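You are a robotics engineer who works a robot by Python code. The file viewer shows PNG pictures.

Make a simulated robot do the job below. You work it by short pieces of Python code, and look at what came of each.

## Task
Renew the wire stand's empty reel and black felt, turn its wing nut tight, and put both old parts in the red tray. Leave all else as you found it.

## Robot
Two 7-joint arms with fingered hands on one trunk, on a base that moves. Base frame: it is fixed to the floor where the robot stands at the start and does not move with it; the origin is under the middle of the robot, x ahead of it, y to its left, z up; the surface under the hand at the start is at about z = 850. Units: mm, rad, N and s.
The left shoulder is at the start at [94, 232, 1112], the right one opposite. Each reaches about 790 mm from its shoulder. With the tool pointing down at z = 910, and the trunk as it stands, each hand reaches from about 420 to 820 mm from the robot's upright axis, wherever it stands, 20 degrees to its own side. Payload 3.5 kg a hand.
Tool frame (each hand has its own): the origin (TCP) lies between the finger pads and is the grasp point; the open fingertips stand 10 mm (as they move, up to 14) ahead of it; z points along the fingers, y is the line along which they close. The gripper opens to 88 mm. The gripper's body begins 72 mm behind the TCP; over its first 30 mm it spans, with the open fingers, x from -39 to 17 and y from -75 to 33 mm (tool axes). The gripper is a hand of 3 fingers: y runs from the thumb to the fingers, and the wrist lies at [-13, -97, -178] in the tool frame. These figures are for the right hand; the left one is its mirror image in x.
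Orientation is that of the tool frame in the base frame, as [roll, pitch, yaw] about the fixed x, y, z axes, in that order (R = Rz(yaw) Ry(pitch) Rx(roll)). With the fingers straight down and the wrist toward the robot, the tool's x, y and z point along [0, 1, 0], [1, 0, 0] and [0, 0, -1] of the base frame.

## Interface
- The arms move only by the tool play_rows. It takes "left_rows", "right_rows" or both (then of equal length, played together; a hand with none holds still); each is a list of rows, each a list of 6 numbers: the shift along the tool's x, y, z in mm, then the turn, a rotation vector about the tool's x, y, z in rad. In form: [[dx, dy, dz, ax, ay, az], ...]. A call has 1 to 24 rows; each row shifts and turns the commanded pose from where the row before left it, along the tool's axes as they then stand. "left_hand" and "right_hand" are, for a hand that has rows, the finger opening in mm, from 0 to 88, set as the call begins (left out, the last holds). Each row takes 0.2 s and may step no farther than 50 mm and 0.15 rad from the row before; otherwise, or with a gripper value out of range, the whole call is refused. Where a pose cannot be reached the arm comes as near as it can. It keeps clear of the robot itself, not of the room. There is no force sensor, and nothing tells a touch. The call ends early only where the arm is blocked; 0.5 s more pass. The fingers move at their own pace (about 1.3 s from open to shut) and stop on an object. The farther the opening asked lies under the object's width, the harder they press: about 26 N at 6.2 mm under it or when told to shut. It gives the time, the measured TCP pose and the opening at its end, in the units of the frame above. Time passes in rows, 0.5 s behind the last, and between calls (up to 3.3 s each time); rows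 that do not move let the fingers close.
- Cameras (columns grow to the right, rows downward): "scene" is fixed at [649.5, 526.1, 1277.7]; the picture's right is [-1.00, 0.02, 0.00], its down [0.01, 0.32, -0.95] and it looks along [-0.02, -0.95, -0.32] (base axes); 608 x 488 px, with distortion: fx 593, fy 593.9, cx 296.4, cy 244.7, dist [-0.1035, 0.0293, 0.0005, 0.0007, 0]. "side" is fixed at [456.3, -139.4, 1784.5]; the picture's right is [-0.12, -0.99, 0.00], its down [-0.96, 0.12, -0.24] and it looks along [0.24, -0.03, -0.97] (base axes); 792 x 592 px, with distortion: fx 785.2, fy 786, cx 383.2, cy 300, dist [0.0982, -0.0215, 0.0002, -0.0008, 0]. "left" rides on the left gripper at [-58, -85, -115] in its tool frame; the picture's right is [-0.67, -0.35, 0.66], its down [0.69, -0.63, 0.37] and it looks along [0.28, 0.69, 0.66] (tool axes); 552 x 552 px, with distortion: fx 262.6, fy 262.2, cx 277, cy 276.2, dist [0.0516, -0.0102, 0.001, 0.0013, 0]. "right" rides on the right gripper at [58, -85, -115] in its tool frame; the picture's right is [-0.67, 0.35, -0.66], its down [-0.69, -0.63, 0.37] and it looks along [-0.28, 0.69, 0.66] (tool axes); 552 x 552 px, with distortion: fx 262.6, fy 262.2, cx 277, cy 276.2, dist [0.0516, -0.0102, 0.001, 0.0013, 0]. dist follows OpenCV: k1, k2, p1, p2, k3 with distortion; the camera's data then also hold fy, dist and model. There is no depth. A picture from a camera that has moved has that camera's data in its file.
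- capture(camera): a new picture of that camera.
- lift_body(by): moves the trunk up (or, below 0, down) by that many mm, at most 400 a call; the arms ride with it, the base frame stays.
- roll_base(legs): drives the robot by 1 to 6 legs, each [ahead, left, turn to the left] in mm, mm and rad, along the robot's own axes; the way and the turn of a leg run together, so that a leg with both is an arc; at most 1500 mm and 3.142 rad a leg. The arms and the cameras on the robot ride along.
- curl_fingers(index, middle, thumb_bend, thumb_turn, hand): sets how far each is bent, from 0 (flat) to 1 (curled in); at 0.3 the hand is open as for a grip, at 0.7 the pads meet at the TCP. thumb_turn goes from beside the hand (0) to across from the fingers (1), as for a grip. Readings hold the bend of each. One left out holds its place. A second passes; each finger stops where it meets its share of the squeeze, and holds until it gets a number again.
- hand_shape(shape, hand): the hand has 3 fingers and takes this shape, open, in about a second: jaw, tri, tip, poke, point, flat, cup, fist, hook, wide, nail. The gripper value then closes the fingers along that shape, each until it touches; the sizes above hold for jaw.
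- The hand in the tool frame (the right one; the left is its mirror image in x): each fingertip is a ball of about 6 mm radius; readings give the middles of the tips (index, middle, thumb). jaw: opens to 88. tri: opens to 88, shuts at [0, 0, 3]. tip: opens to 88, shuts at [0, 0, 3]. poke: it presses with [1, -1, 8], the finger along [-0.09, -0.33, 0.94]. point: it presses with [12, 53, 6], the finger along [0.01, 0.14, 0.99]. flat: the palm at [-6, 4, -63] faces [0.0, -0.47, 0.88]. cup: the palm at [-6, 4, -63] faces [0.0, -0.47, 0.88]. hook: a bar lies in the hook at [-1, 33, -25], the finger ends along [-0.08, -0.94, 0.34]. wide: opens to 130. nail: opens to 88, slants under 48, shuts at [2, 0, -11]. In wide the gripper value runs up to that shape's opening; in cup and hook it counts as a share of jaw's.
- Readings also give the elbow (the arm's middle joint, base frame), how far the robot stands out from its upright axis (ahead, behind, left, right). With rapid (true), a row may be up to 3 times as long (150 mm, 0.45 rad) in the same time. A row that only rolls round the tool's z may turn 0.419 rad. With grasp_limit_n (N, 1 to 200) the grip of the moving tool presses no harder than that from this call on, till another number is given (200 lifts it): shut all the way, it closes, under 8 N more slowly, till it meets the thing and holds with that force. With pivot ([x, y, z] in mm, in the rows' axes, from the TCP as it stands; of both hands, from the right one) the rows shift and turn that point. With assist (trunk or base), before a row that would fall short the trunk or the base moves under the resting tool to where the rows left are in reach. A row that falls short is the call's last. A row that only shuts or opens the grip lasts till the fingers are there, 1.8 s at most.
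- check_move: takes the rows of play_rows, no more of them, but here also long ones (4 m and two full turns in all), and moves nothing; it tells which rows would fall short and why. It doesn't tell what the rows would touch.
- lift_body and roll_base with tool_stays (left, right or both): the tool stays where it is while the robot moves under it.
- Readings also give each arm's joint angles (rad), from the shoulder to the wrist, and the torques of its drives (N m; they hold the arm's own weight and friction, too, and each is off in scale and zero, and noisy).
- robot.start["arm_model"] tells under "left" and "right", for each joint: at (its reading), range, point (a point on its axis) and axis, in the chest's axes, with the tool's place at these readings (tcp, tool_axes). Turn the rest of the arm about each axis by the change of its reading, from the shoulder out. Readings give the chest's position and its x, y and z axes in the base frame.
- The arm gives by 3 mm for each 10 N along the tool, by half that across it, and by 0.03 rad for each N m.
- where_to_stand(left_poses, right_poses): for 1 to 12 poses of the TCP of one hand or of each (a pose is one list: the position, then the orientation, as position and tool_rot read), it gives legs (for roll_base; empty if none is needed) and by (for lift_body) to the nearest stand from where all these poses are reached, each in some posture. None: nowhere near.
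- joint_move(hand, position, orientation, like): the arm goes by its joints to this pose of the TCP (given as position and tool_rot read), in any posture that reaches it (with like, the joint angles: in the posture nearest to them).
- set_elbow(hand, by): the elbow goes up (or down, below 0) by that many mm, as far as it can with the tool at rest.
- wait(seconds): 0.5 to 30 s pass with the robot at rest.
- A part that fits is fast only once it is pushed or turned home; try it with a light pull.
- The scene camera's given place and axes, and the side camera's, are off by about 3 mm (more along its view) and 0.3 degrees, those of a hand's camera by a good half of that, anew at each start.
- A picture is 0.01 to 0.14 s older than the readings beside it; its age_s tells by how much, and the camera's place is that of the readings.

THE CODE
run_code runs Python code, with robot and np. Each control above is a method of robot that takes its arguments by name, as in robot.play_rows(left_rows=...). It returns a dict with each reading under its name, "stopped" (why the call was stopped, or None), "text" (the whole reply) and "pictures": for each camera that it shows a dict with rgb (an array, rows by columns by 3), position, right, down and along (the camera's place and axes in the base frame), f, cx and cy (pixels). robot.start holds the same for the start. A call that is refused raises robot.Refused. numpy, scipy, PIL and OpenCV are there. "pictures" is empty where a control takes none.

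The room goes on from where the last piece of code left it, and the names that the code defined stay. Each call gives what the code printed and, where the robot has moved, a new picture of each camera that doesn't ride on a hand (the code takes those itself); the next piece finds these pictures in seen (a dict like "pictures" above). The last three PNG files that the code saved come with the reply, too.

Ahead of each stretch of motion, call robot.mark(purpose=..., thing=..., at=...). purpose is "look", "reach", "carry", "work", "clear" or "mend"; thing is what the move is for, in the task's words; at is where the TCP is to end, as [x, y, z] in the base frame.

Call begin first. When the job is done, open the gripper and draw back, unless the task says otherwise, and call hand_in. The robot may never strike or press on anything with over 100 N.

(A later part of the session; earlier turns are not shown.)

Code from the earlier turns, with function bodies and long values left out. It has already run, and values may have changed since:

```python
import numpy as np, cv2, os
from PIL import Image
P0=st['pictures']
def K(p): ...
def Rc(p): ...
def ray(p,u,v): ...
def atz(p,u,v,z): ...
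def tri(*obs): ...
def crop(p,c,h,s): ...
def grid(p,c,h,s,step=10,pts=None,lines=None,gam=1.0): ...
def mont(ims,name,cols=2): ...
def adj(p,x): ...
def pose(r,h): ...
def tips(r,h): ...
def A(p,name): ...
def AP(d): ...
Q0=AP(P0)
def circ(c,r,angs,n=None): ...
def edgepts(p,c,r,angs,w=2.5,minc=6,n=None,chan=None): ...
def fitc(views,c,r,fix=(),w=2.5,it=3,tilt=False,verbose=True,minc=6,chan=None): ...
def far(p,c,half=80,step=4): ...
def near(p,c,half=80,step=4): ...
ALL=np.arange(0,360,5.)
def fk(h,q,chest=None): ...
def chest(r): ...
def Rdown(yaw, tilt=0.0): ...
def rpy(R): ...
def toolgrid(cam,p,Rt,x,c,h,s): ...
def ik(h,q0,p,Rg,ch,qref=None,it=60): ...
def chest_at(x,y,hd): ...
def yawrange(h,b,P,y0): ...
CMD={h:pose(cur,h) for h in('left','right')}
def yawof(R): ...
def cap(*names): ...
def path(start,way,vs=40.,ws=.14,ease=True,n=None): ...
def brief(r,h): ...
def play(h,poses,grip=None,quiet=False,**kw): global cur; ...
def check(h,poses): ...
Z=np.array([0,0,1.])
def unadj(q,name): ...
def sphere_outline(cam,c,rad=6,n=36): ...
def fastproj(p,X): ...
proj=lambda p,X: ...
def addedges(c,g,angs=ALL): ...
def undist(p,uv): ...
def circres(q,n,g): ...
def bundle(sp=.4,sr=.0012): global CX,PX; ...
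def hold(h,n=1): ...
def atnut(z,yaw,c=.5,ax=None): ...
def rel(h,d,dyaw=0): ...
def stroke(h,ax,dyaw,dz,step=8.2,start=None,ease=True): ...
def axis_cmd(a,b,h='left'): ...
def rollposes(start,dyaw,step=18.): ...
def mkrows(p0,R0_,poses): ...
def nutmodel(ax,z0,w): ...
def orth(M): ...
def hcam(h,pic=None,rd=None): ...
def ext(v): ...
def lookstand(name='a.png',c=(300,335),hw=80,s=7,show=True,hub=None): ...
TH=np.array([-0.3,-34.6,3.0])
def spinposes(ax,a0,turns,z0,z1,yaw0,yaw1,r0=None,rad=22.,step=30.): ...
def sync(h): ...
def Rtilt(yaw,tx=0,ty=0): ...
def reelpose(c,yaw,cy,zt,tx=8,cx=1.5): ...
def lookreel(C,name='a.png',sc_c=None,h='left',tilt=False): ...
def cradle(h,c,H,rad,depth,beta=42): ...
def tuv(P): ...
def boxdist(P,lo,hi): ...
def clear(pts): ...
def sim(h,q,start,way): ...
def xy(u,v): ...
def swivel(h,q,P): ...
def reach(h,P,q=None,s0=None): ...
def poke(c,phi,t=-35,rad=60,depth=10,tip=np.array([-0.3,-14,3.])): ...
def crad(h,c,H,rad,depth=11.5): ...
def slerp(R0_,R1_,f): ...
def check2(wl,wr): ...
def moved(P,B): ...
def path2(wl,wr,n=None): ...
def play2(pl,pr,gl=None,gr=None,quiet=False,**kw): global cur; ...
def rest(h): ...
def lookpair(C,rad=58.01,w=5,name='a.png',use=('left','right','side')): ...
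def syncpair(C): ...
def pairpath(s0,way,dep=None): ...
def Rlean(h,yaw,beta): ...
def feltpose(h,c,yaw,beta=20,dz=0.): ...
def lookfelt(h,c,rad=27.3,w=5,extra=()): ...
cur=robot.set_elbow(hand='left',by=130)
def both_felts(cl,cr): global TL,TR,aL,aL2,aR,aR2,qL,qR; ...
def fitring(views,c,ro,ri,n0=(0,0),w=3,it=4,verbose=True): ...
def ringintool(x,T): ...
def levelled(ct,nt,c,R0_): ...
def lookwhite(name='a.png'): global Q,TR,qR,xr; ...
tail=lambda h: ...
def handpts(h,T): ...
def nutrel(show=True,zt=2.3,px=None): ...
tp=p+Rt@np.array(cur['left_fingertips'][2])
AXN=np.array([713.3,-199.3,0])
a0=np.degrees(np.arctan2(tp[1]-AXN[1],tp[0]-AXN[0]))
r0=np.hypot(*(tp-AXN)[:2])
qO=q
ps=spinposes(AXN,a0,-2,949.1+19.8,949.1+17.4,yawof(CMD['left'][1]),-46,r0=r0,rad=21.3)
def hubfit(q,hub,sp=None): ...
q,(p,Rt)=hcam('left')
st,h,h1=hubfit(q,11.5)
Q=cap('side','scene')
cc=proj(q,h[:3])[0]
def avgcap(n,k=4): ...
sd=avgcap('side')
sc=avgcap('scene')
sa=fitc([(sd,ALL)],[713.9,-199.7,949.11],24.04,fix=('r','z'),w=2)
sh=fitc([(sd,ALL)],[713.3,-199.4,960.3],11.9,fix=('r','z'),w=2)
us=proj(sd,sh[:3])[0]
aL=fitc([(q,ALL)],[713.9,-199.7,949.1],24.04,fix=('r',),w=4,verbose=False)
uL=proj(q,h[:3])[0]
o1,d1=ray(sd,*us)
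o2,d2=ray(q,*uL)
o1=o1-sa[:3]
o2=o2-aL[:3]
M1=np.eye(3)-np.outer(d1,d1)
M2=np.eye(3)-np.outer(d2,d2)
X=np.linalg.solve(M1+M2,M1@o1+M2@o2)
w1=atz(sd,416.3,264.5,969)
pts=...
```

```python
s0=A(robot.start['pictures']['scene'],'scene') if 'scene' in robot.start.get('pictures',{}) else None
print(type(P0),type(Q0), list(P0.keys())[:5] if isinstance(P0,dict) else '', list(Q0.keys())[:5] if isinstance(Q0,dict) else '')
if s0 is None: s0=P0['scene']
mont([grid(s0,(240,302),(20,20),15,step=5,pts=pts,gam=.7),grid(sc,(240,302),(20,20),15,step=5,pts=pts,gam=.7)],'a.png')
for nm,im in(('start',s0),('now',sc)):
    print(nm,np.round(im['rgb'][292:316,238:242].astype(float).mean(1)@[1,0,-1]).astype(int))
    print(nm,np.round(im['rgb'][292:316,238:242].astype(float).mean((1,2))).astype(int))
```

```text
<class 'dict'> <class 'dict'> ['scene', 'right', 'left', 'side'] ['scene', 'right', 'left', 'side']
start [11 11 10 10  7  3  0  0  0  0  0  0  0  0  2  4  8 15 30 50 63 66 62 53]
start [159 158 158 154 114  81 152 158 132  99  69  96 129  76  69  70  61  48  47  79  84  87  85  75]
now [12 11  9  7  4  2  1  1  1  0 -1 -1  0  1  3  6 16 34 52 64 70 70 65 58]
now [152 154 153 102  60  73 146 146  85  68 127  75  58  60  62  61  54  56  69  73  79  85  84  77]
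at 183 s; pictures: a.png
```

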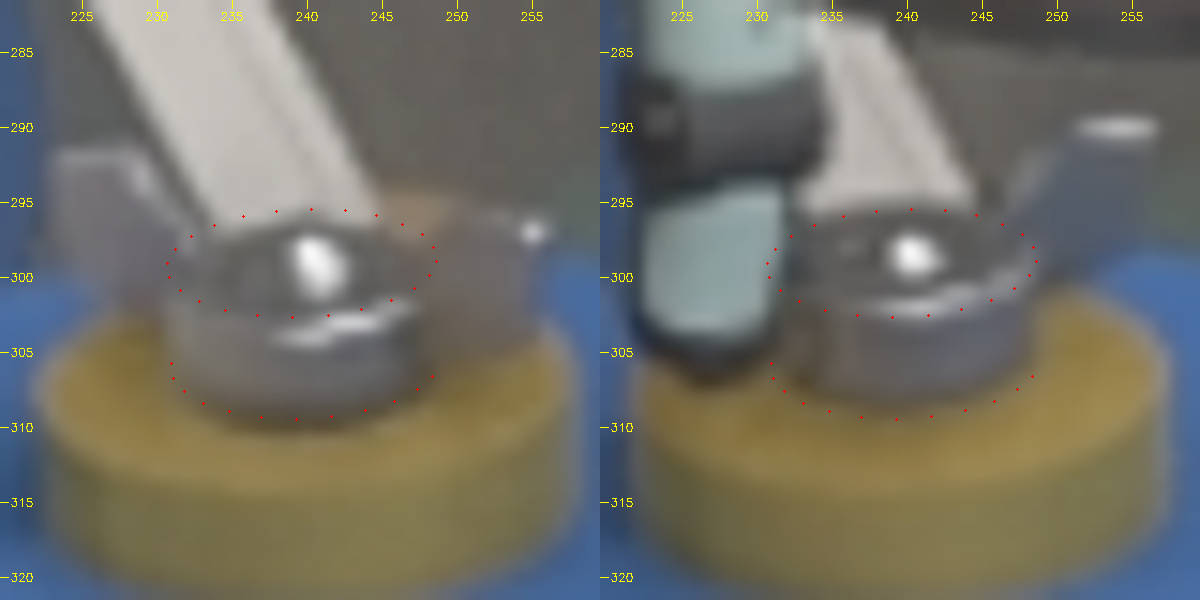

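```python
def spin2(ax,a0,deg,z0,z1,yaw0,yaw1,rad=21.3,step=30.):
    n=int(round(abs(deg)/step)); out=[]
    for i in range(1,n+1):
        f=i/n; a=np.radians(a0+deg*f); Rr=Rdown(yaw0+(yaw1-yaw0)*f)
        p=np.array([ax[0]+rad*np.cos(a),ax[1]+rad*np.sin(a),0])-Rr@TH; p[2]=z0+(z1-z0)*f; out.append((p,Rr))
    return out
ps=spin2(AXN,a0,-270,949.1+17.4,949.1+16.6,-46,18)
Rg=Rdown(23.6); pg=AXN+(949.1+13.5)*Z-Rg@np.array([1.5,0,0])
ps2=[ps[-1]]+path(ps[-1],[(pg+2.5*Z,Rg,12),(pg,Rg,3)])
r=check('left',ps+ps2)
r=play('left',ps+ps2)
q,(p,Rt)=hcam('left'); st,h,h1=hubfit(q,11); Q=cap('side','scene'); print('stud in tool',np.round(Rt.T@(st-p),1))
cc=proj(q,h[:3])[0]
mont([grid(q,cc,(50,50),6,step=20,pts=proj(q,circ(h[:3],11.9,ALL[::2])),gam=.7),grid(Q['scene'],(240,302),(20,20),15,step=5,pts=pts,gam=.7)],'a.png')
```

```text
every row is in reach
left fingertips at the last pose, as now bent (base frame): [[746.0, -191.0, 960.0], [740.0, -178.0, 960.0], [682.0, -213.0, 960.0]]
left t 185.9 p [ 713.3 -201.1  962.9] yaw 23.4 dp [-0.6 -0.4  0.3] drot [ 0.006 -0.003 -0.003] gap 54.8 stopped None
   tips [[-5.0, 33.4, 2.5], [10.3, 34.0, 2.9], [0.1, -34.8, 1.5]] bend [0.44, 0.44, 0.46, 1.0] elbow [610.7, 44.5, 1238.3]
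   q [2.204, 0.604, -1.909, 1.447, 2.169, -1.848, 2.763] tau [10.23, 6.11, 6.49, -2.11, -0.27, -0.26, -0.01]
spacer [ 714.49 -199.06  949.35] reel [ 713.74 -199.41  937.37] hub free [-0.65 -0.79 12.01] hub z on axis 10.83
stud in tool [ 2.2  1.6 13.6]
at 186 s; pictures: scene, side, a.png
```

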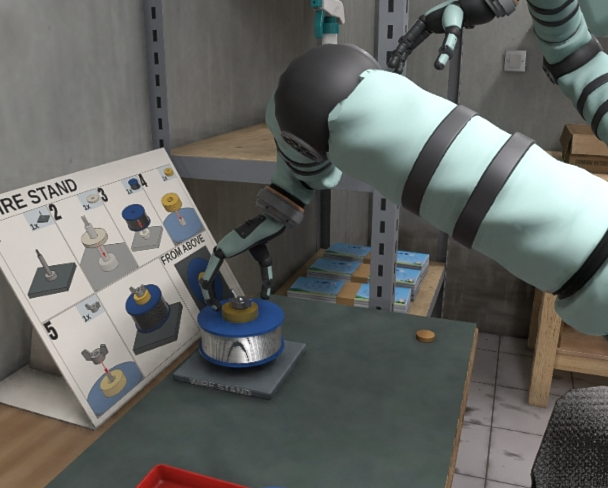

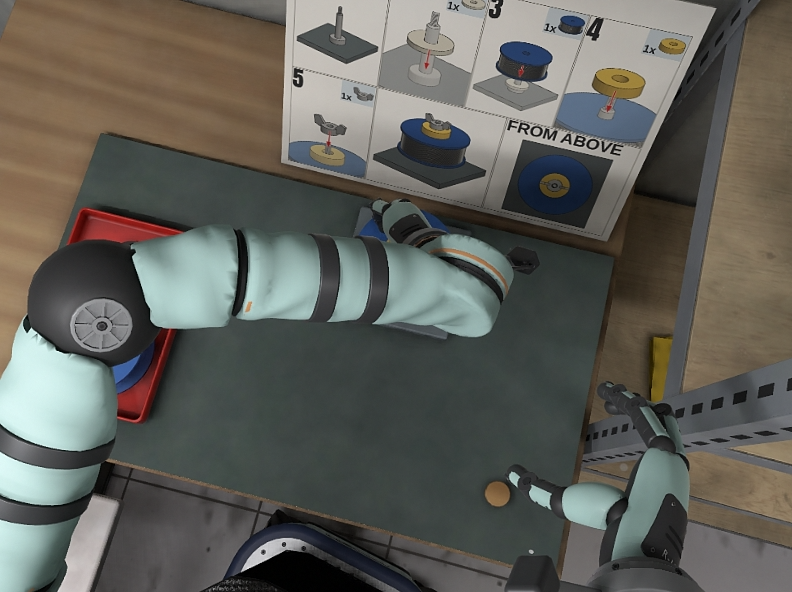

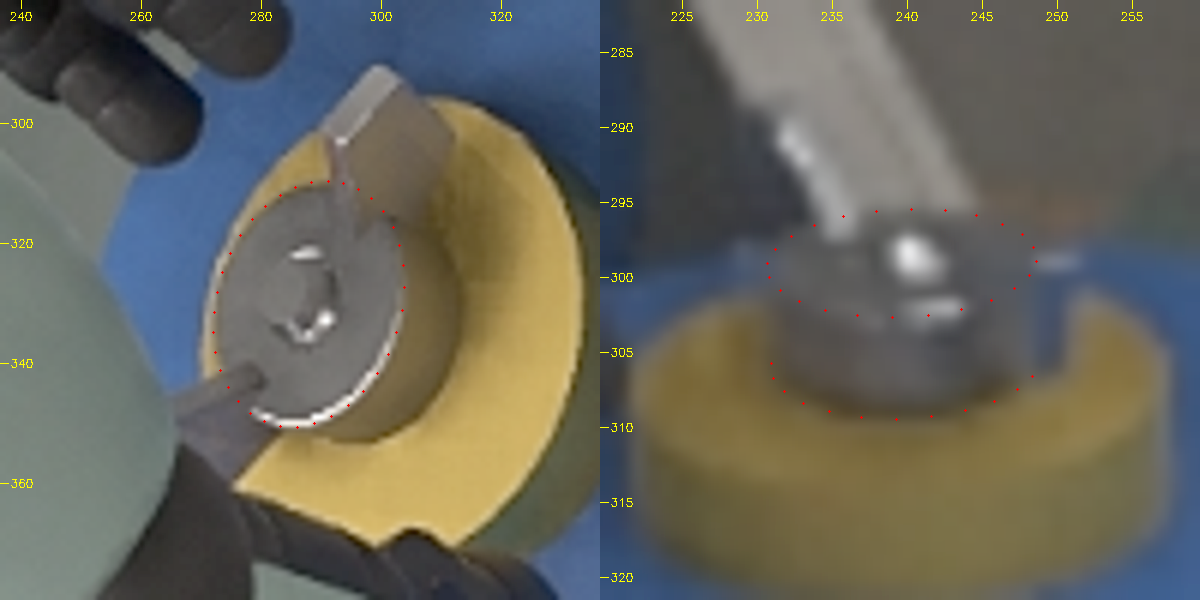

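```python
p0,R0_=CMD['left']
r=play('left',[(p0+R0_@np.array([.2,1.2,1.1]),R0_)],grip=14,quiet=True)
r=play('left',hold('left',3),quiet=True)
qA,(p,Rt)=hcam('left'); st,h,h1=hubfit(qA,10.6); sT=Rt.T@(st-p); print('stud in tool',np.round(sT,1),cur['left_fingertips'])
axc=CMD['left'][0]+CMD['left'][1]@np.array([sT[0],sT[1],0])
r=play('left',stroke('left',axc,-112,-.4))
q,(p,Rt)=hcam('left'); st,h,h1=hubfit(q,10.3); print('stud in tool',np.round(Rt.T@(st-p),1))
mont([grid(qA,(295,325),(42,42),7,step=20,gam=.7),grid(q,(295,325),(42,42),7,step=20,gam=.7)],'a.png')
```

```text
spacer [ 714.43 -198.15  948.58] reel [ 713.62 -198.63  936.78] hub free [-0.86  0.33 10.58] hub z on axis 11.00
stud in tool [ 2.2  1.2 13. ] [[-5.7, 11.4, 2.9], [9.8, 13.0, 3.3], [0.1, -14.7, 2.1]]
left t 191.2 p [ 711.5 -197.9  961.8] yaw -88.6 dp [-1.5 -1.5  0.7] drot [ 0.001 -0.009 -0.003] gap 16.2 stopped None
   tips [[-4.8, 12.7, 2.6], [9.2, 13.9, 4.0], [-0.2, -14.0, 1.9]] bend [0.63, 0.62, 0.62, 1.0] elbow [673.9, 185.7, 1143.4]
   q [1.71, 1.044, -1.318, 1.628, 1.997, -1.049, 0.257] tau [9.61, 6.46, 9.1, -1.46, -0.2, -0.41, -0.06]
spacer [ 714.62 -200.29  948.64] reel [ 713.79 -200.43  936.57] hub free [ 0.15  1.26 11.56] hub z on axis 11.18
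stud in tool [ 2.2  1.5 12.9]
at 191 s; pictures: scene, side, a.png
```

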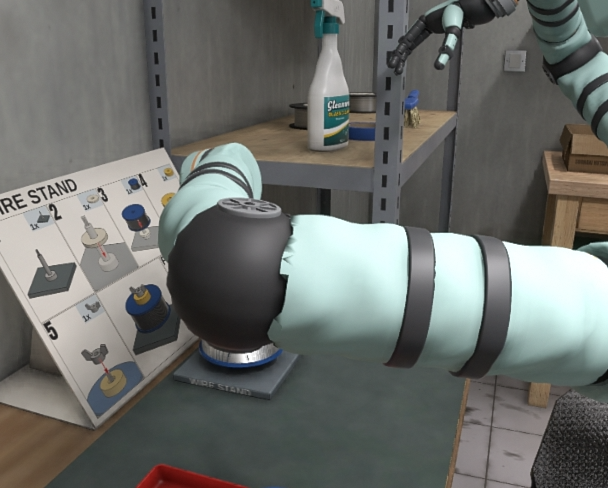

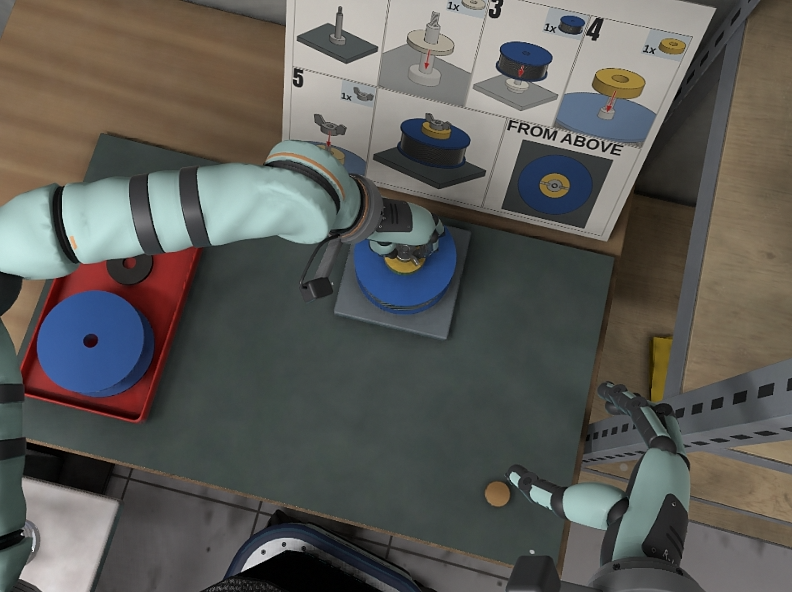

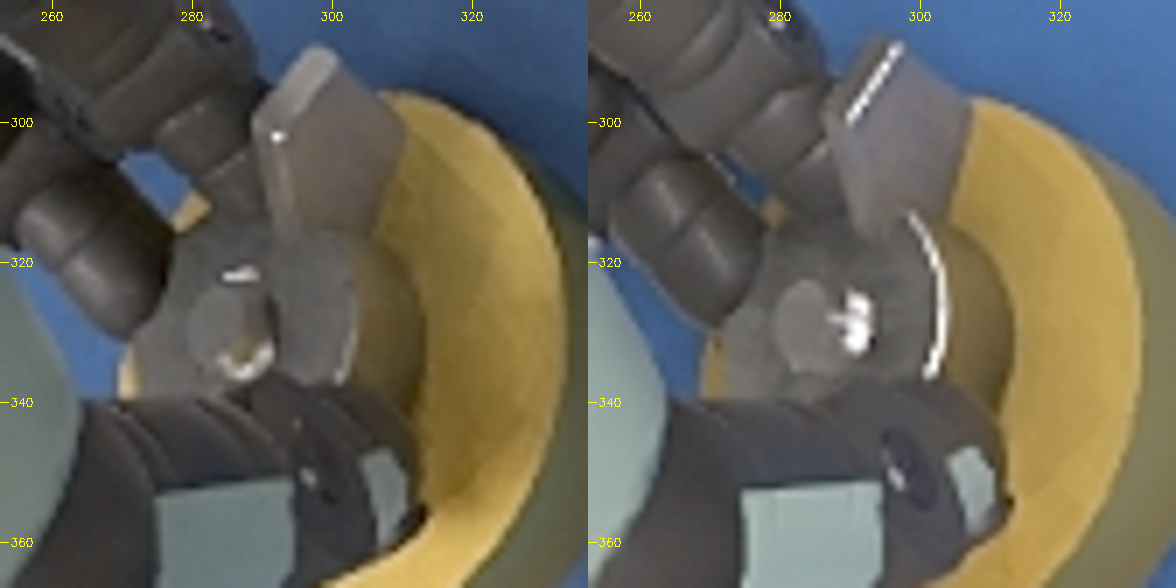

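```python
qA=q
axc=CMD['left'][0]+CMD['left'][1]@np.array([2.2,1.4,0])
r=play('left',stroke('left',axc,-55,-.2))
q,(p,Rt)=hcam('left'); st,h,h1=hubfit(q,10.3); print('stud in tool',np.round(Rt.T@(st-p),1)); Q=cap('side')
mont([grid(qA,(295,325),(42,42),7,step=20,gam=.7),grid(q,(295,325),(42,42),7,step=20,gam=.7),grid(Q['side'],(405,250),(42,42),7,step=10,gam=.7)],'a.png')
```

```text
left t 193.3 p [ 712.4 -195.9  961.1] yaw -143.5 dp [-2.6 -0.8  0.2] drot [-0.    -0.005 -0.002] gap 17.3 stopped None
   tips [[-5.2, 14.1, 2.9], [10.3, 15.9, 3.0], [0.6, -14.6, 2.5]] bend [0.63, 0.62, 0.62, 1.0] elbow [668.1, 109.0, 1107.3]
   q [1.637, 0.752, -1.082, 1.056, 2.677, -1.829, -0.693] tau [11.63, 8.65, 6.86, -1.18, -0.71, -0.49, -0.1]
spacer [ 713.73 -199.65  948.34] reel [ 713.01 -199.66  936.61] hub free [ 1.42  0.21 10.8 ] hub z on axis 11.14
stud in tool [ 2.5  1.8 12.6]
at 193 s; pictures: scene, side, a.png
```

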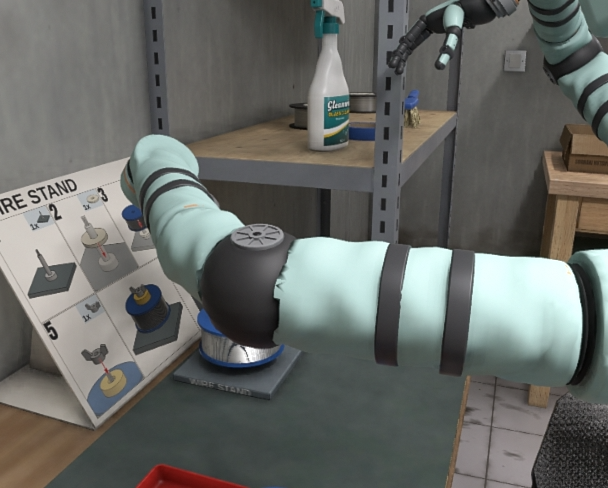

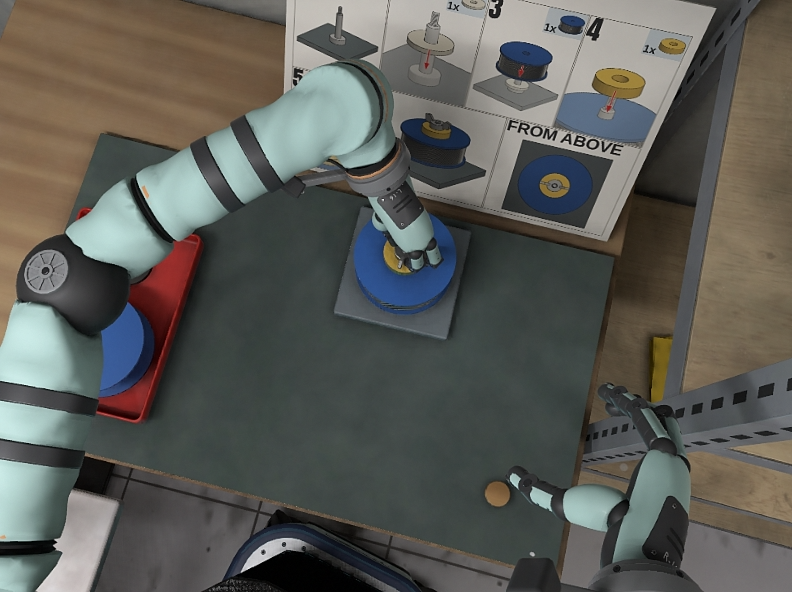

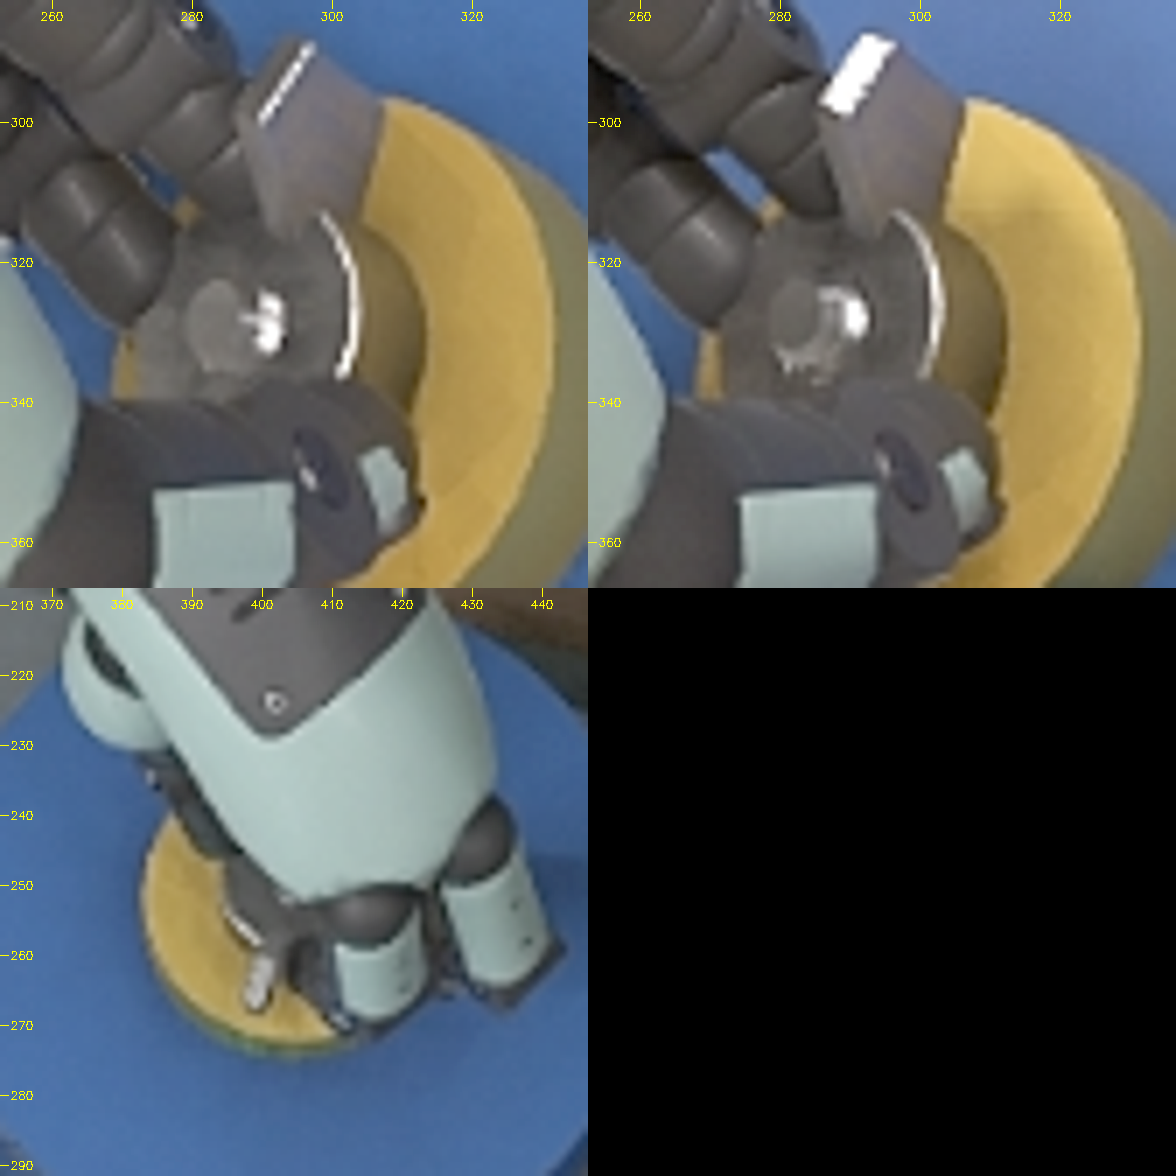

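```python
w1=atz(Q['side'],399.0,267.8,968); print('wing heading',np.degrees(np.arctan2(*(w1-np.array([713.35,-199.37,0]))[[1,0]])))
r=play('left',hold('left',1),grip=60,quiet=True)
q=sync('left'); p,Rt=CMD['left']; st,h,h1=hubfit(q,10.3); print('stud in tool',np.round(Rt.T@(st-p),1))
T0=(np.array([st[0]+.3,st[1]+.2,st[2]+13.3]),Rdown(yawof(Rt)))
ps=[T0]+rollposes(T0,44-yawof(Rt),step=18.)
r=check('left',ps)
if 'every row' in r['text']:
    r=play('left',ps)
    q,(p,Rt)=hcam('left'); st,h,h1=hubfit(q,10.3); print('stud in tool',np.round(Rt.T@(st-p),1)); Q=cap('scene')
    mont([grid(q,(295,325),(50,50),6,step=20,gam=.7),grid(Q['scene'],(240,302),(20,20),15,step=5,pts=pts,gam=.7)],'a.png')
```

```text
wing heading 157.3689836405827
spacer [ 714.31 -199.59  949.68] reel [ 713.24 -200.04  937.2 ] hub free [-0.55 -1.47  9.31] hub z on axis 11.11
stud in tool [ 2.1  3.9 11.8]
every row is in reach
left fingertips at the last pose, as now bent (base frame): [[742.0, -177.0, 960.0], [732.0, -167.0, 960.0], [686.0, -224.0, 960.0]]
left t 197.9 p [ 712.9 -198.4  964.1] yaw 44.2 dp [-1.1  0.8  1.4] drot [-0.005 -0.003  0.003] gap 61.6 stopped None
   tips [[-5.3, 36.0, 2.1], [8.9, 35.5, 3.3], [0.6, -36.8, 3.0]] bend [0.43, 0.43, 0.41, 0.99] elbow [593.2, 15.0, 1233.3]
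   q [2.215, 0.49, -1.986, 1.246, 2.454, -2.005, 3.033] tau [10.33, 5.62, 5.5, -2.77, -0.23, -0.44, -0.04]
spacer [ 714.18 -197.88  949.19] reel [ 713.52 -198.17  937.08] hub free [-0.27  0.55 10.26] hub z on axis 10.52
stud in tool [ 0.2  1.7 14.4]
at 198 s; pictures: scene, side, a.png
```

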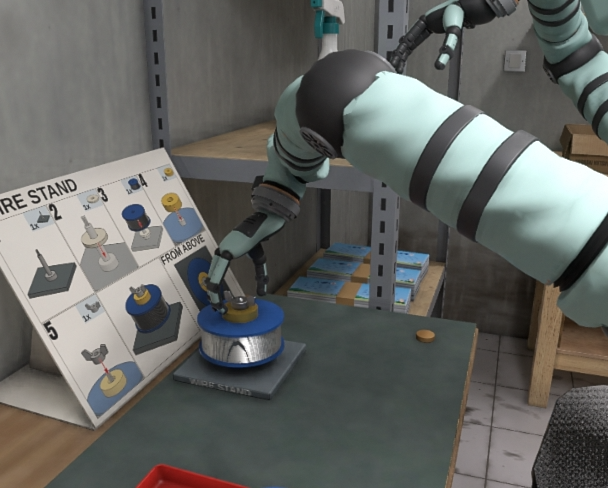

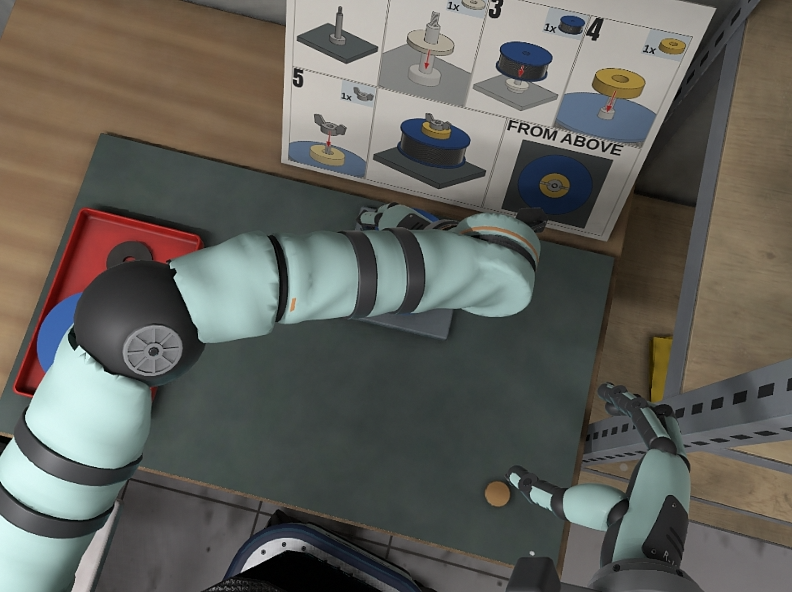

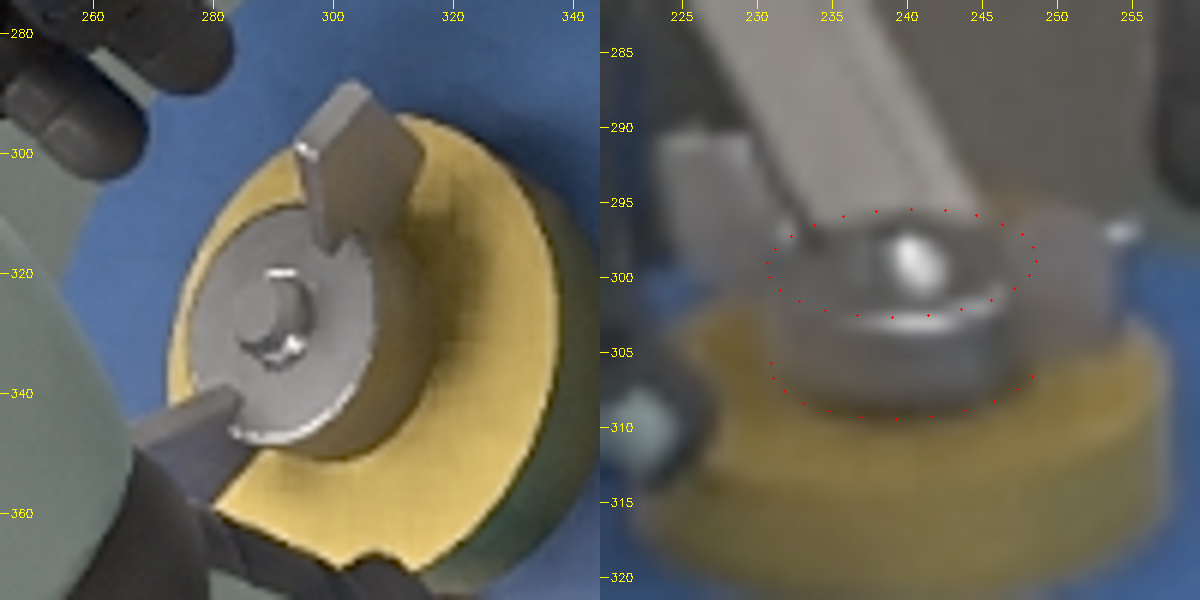

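```python
def wingang(q,T,px,zrel=17.5):
    pass
p0,R0_=CMD['left']
r=play('left',[(p0+R0_@np.array([-1.8,.5,2.1]),R0_)]*5,grip=14,quiet=True)
qA,(p,Rt)=hcam('left'); st,h,h1=hubfit(qA,10.3); sT=Rt.T@(st-p); print('stud in tool',np.round(sT,1),cur['left_fingertips'])
axc=CMD['left'][0]+CMD['left'][1]@np.array([sT[0],sT[1],0])
r=play('left',stroke('left',axc,-128,-.4))
q,(p,Rt)=hcam('left'); st,h,h1=hubfit(q,10.); print('stud in tool',np.round(Rt.T@(st-p),1)); Q=cap('side')
mont([grid(qA,(295,325),(42,42),7,step=20,gam=.7),grid(q,(295,325),(42,42),7,step=20,gam=.7),grid(Q['side'],(405,250),(42,42),7,step=10,gam=.7)],'a.png')
```

```text
spacer [ 714.64 -198.25  949.72] reel [ 713.96 -198.52  937.63] hub free [-0.48  2.07  8.19] hub z on axis 10.75
stud in tool [ 3.   1.1 11. ] [[-4.9, 13.9, 2.9], [10.5, 14.4, 2.6], [0.2, -14.7, 1.0]]
left t 203.2 p [ 708.8 -197.1  961.6] yaw -84.1 dp [-2.4 -0.7  1.4] drot [-0.008 -0.002 -0.002] gap 16.9 stopped None
   tips [[-5.4, 11.8, 4.9], [9.1, 15.0, 3.1], [0.0, -14.3, 2.2]] bend [0.64, 0.62, 0.61, 1.0] elbow [674.9, 188.8, 1147.5]
   q [1.698, 1.051, -1.312, 1.665, 1.913, -1.038, 0.391] tau [8.8, 7.14, 7.52, -1.32, -0.01, -0.79, -0.11]
spacer [ 714.45 -199.08  948.78] reel [ 713.52 -199.19  936.88] hub free [-0.53  1.44 11.36] hub z on axis 10.10
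stud in tool [ 4.1  1.6 12.1]
at 203 s; pictures: scene, side, a.png
```

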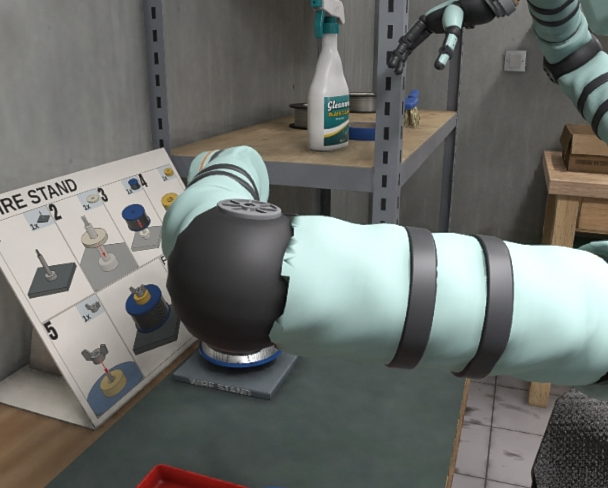

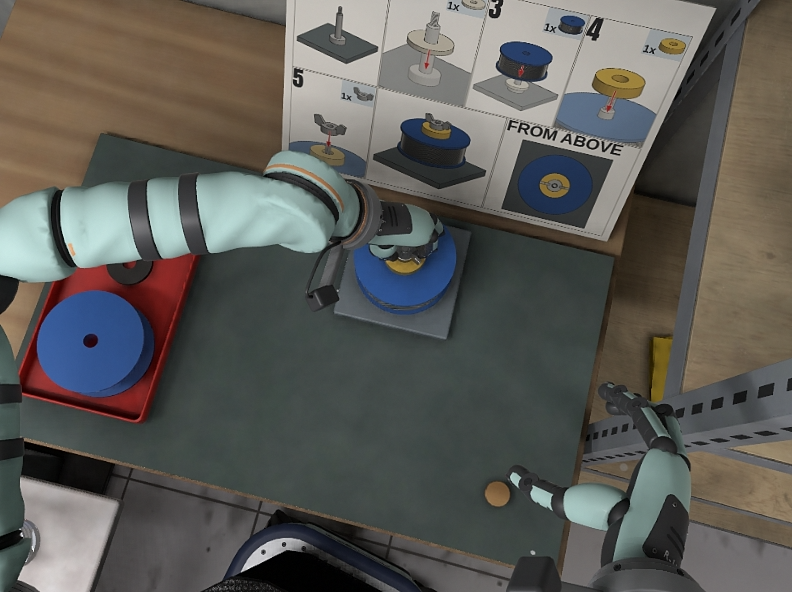

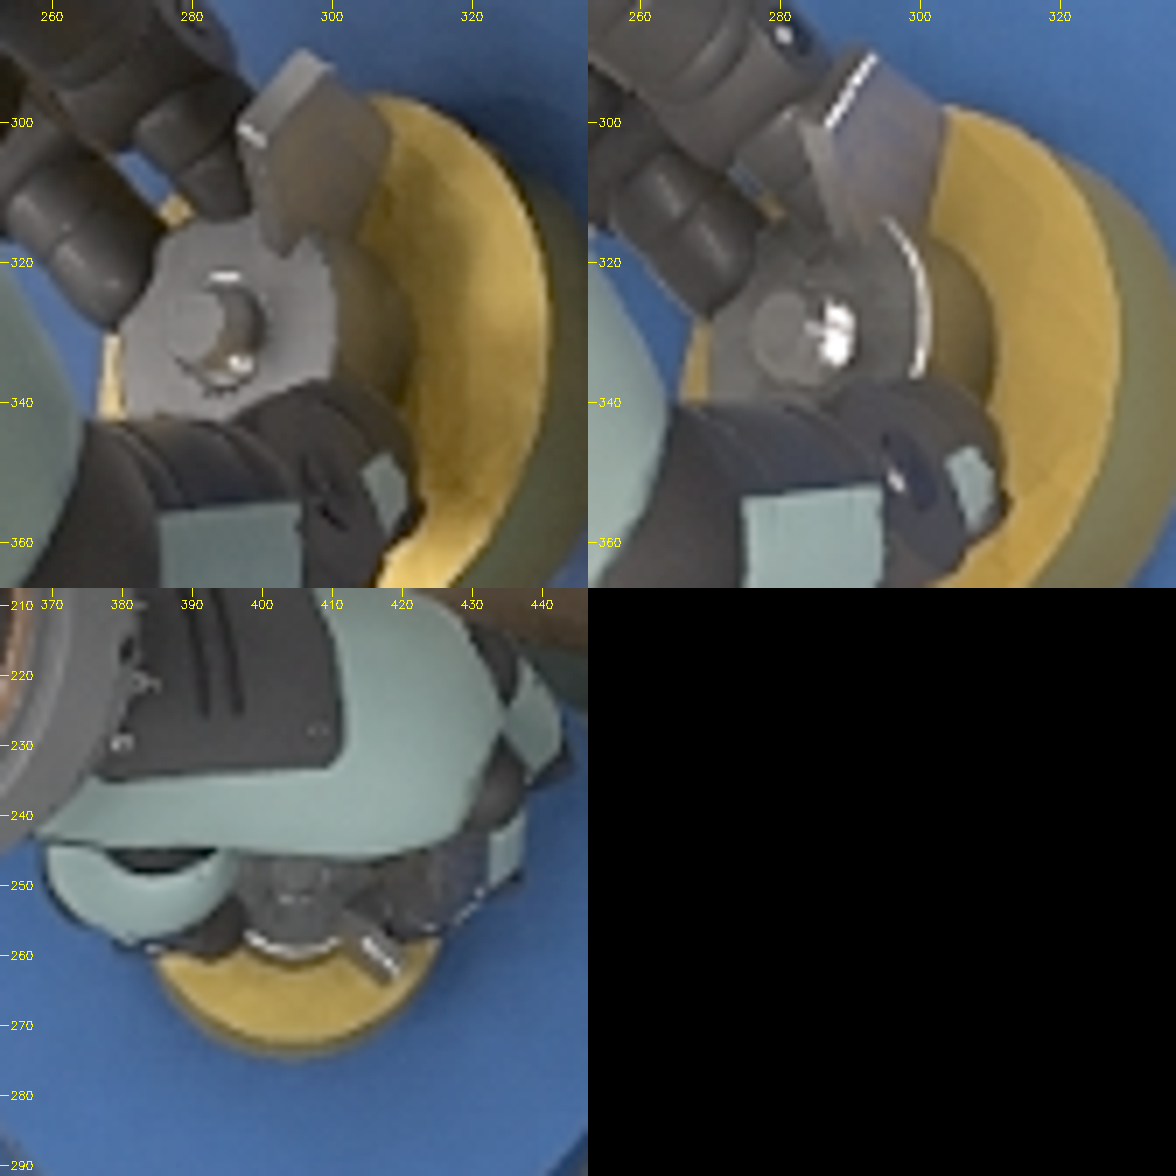

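```python
sd0=A(robot.start['pictures']['side'],'side')
def plate(sd):
    import cv2
    out=[]
    for (u,v) in((336,312),(446,336),(470,231)):
        g0=cv2.cvtColor(sd0['rgb'],cv2.COLOR_RGB2GRAY).astype(np.float32); g1=cv2.cvtColor(sd['rgb'],cv2.COLOR_RGB2GRAY).astype(np.float32)
        t=cv2.resize(g0[v-7:v+8,u-7:u+8],None,fx=8,fy=8,interpolation=cv2.INTER_CUBIC); s=cv2.resize(g1[v-14:v+15,u-14:u+15],None,fx=8,fy=8,interpolation=cv2.INTER_CUBIC)
        m=cv2.matchTemplate(s,t,cv2.TM_CCOEFF_NORMED); j=np.unravel_index(m.argmax(),m.shape); out.append((round((j[1]-56)/8,2),round((j[0]-56)/8,2),round(float(m.max()),2)))
    return out
print(plate(Q['side']),plate(sd))
mont([grid(sd0,(400,275),(75,75),4,step=20,gam=.7),grid(Q['side'],(400,275),(75,75),4,step=20,gam=.7)],'a.png')
w1=atz(Q['side'],418.6,263.2,967.5); print('wing heading',np.degrees(np.arctan2(*(w1-np.array([713.0,-199.37,0]))[[1,0]])))
```

```text
[(np.float64(0.0), np.float64(-0.12), 0.99), (np.float64(-0.12), np.float64(-0.12), 1.0), (np.float64(0.0), np.float64(0.0), 0.99)] [(np.float64(0.12), np.float64(-0.12), 0.99), (np.float64(0.12), np.float64(-0.12), 1.0), (np.float64(0.0), np.float64(0.0), 0.99)]
wing heading -148.20204026804416
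at 203 s; pictures: a.png
```

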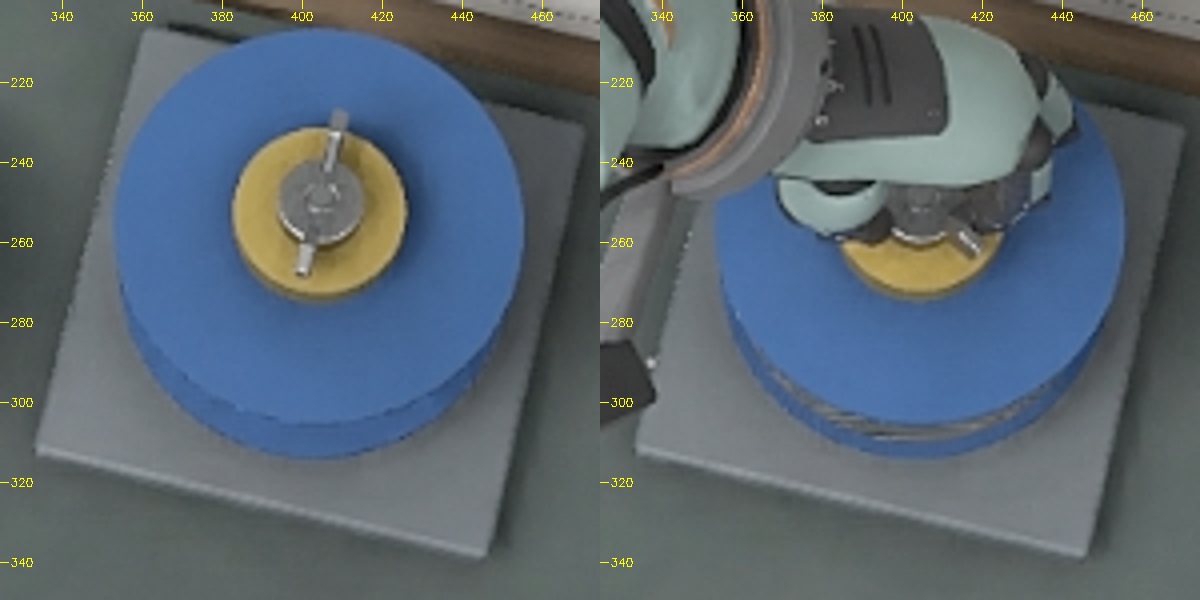

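```python
qA=q
p0,R0_=CMD['left']; st0=(p0+[-.8,-.2,.5],R0_)
axc=st0[0]+R0_@np.array([3.,1.3,0])
r=play('left',stroke('left',axc,-60,-.1,start=st0))
q,(p,Rt)=hcam('left'); st,h,h1=hubfit(q,10.); print('stud in tool',np.round(Rt.T@(st-p),1)); Q=cap('side'); print(plate(Q['side']))
mont([grid(qA,(295,325),(42,42),7,step=20,gam=.7),grid(q,(295,325),(42,42),7,step=20,gam=.7),grid(Q['side'],(405,250),(42,42),7,step=10,gam=.7)],'a.png')
```

```text
left t 205.5 p [ 710.2 -195.4  960.8] yaw -143.9 dp [-2.6 -1.   0.2] drot [-0.001 -0.     0.002] gap 17.0 stopped None
   tips [[-5.8, 11.1, 3.4], [10.1, 13.6, 3.3], [1.0, -14.5, 2.1]] bend [0.66, 0.63, 0.61, 1.0] elbow [669.3, 112.2, 1105.1]
   q [1.627, 0.757, -1.065, 1.073, 2.676, -1.836, -0.684] tau [11.85, 7.87, 7.66, -0.5, 0.02, -0.51, 0.03]
spacer [ 713.43 -200.02  948.55] reel [ 712.66 -200.06  936.67] hub free [-0.09 -1.99  8.14] hub z on axis 10.12
stud in tool [ 4.7  0.8 12.1]
[(np.float64(0.0), np.float64(0.0), 0.99), (np.float64(-0.12), np.float64(-0.12), 1.0), (np.float64(-0.12), np.float64(0.0), 0.98)]
at 205 s; pictures: scene, side, a.png
```

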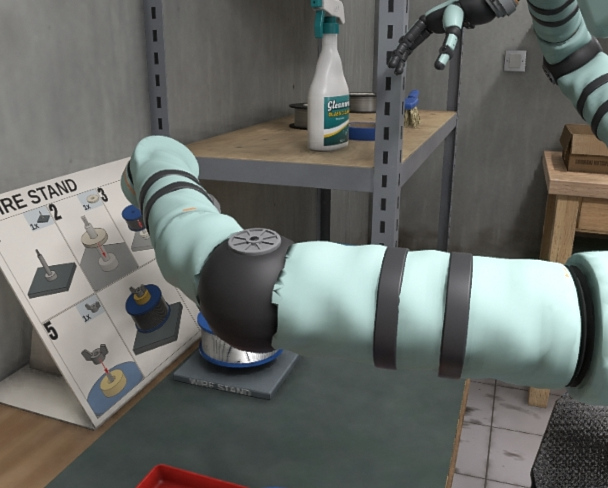

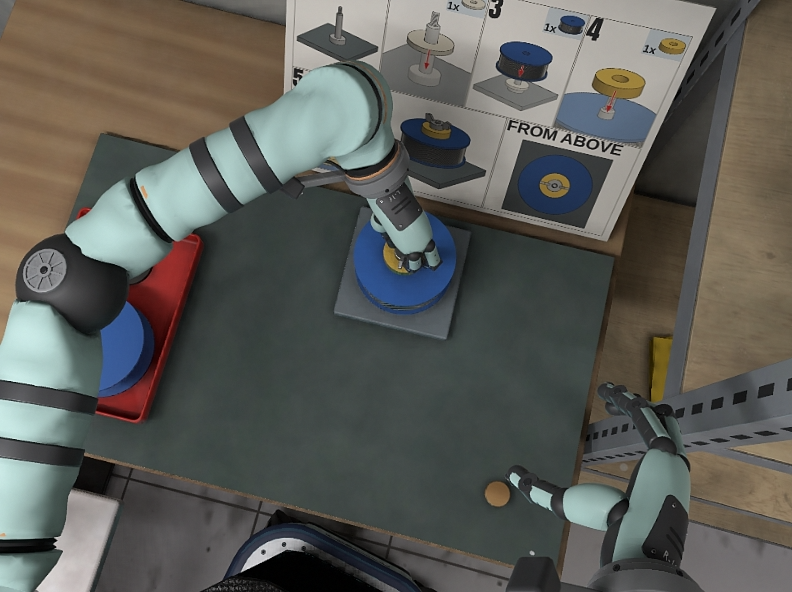

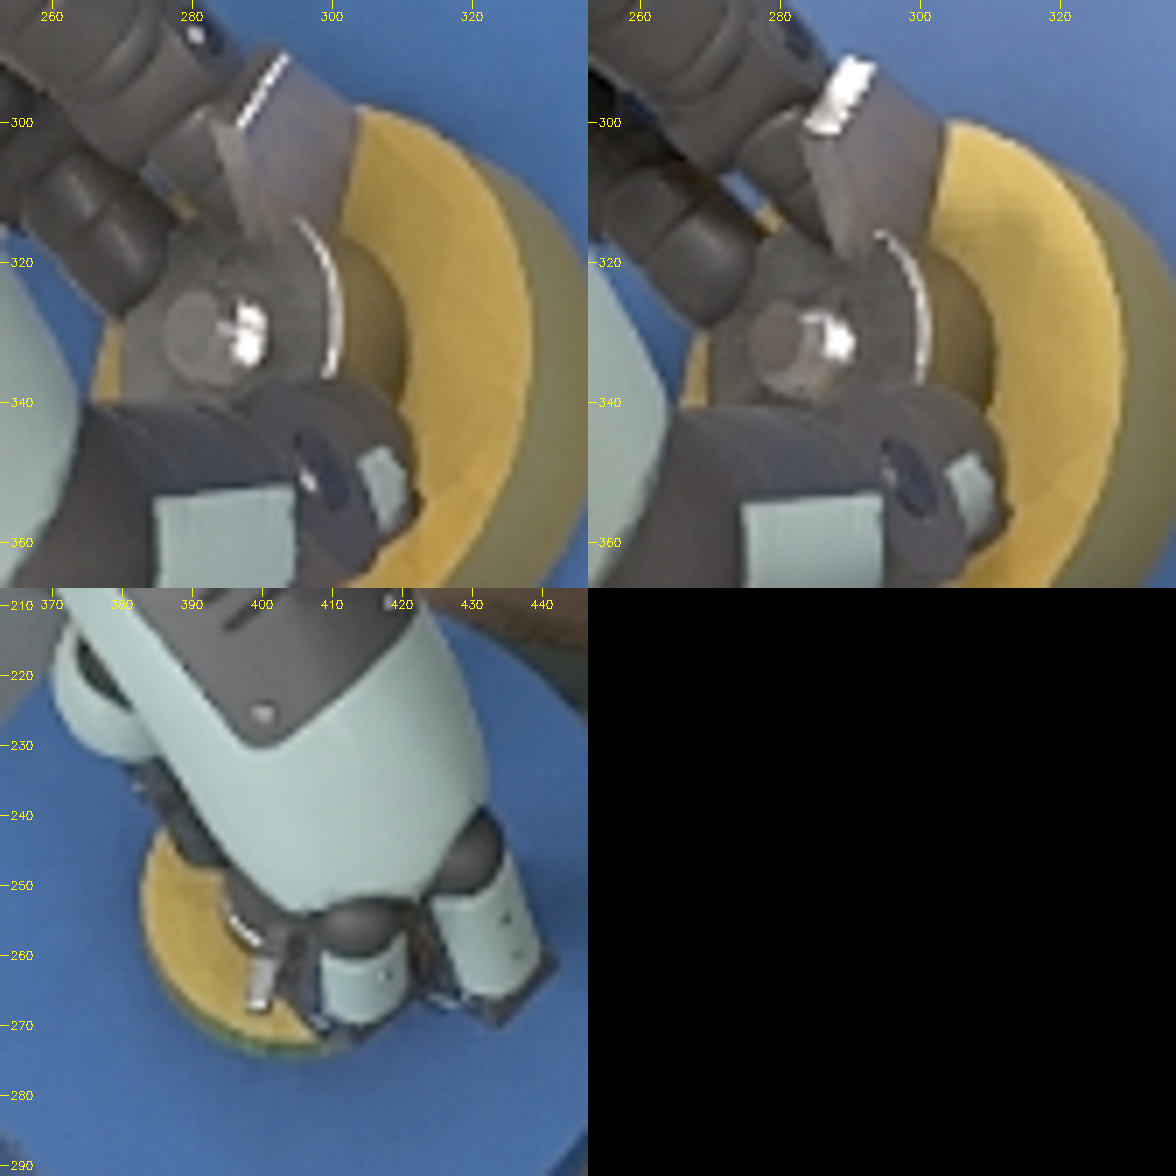

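```python
r=play('left',hold('left',1),grip=60,quiet=True)
q=sync('left'); p,Rt=CMD['left']; st,h,h1=hubfit(q,10.); print('stud in tool',np.round(Rt.T@(st-p),1))
T0=(np.array([st[0]+.5,st[1],st[2]+12.6]),Rdown(yawof(Rt)))
ps=[T0]+rollposes(T0,42-yawof(Rt),step=18.)
r=play('left',ps)
q,(p,Rt)=hcam('left'); st,h,h1=hubfit(q,9.8); print('stud in tool',np.round(Rt.T@(st-p),1)); sc=avgcap('scene')
mont([grid(q,(295,325),(50,50),6,step=20,gam=.7),grid(sc,(240,302),(20,20),15,step=5,pts=pts,gam=.7),grid(s0,(240,302),(20,20),15,step=5,pts=pts,gam=.7)],'a.png')
for nm,im in(('start',s0),('now',sc)):
    print(nm,np.round(im['rgb'][292:316,238:242].astype(float).mean(1)@[1,0,-1]).astype(int))
    print(nm,np.round(im['rgb'][292:316,238:242].astype(float).mean((1,2))).astype(int))
```

```text
spacer [ 713.02 -200.26  948.98] reel [ 712.31 -200.25  937.18] hub free [-0.34 -1.31  9.  ] hub z on axis 10.40
stud in tool [ 4.8  2.6 12.5]
left t 210.1 p [ 712.4 -199.2  962.9] yaw 42.1 dp [-0.7  0.7  1.2] drot [-0.005 -0.001  0.002] gap 57.9 stopped None
   tips [[-5.2, 35.8, 2.6], [8.8, 35.8, 3.7], [-0.5, -36.2, 2.7]] bend [0.43, 0.43, 0.45, 0.99] elbow [602.5, 23.6, 1230.2]
   q [2.194, 0.511, -1.939, 1.272, 2.412, -2.023, 3.032] tau [10.47, 5.28, 6.14, -2.69, -0.22, -0.39, -0.04]
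spacer [ 713.75 -197.69  949.57] reel [ 712.98 -198.2   937.84] hub free [-0.39  0.13 10.12] hub z on axis 10.02
stud in tool [ 1.   2.4 12.3]
start [11 11 10 10  7  3  0  0  0  0  0  0  0  0  2  4  8 15 30 50 63 66 62 53]
start [159 158 158 154 114  81 152 158 132  99  69  96 129  76  69  70  61  48  47  79  84  87  85  75]
now [10 10 10  8  6  3  0 -1  0  1  2  3  5  8 10 12 14 18 29 46 56 58 56 51]
now [106 106 106 103  77  63 133 140 117  81  59  85  78  59  58  56  48  34  34  68  71  73  72  66]
at 210 s; pictures: scene, side, a.png
```

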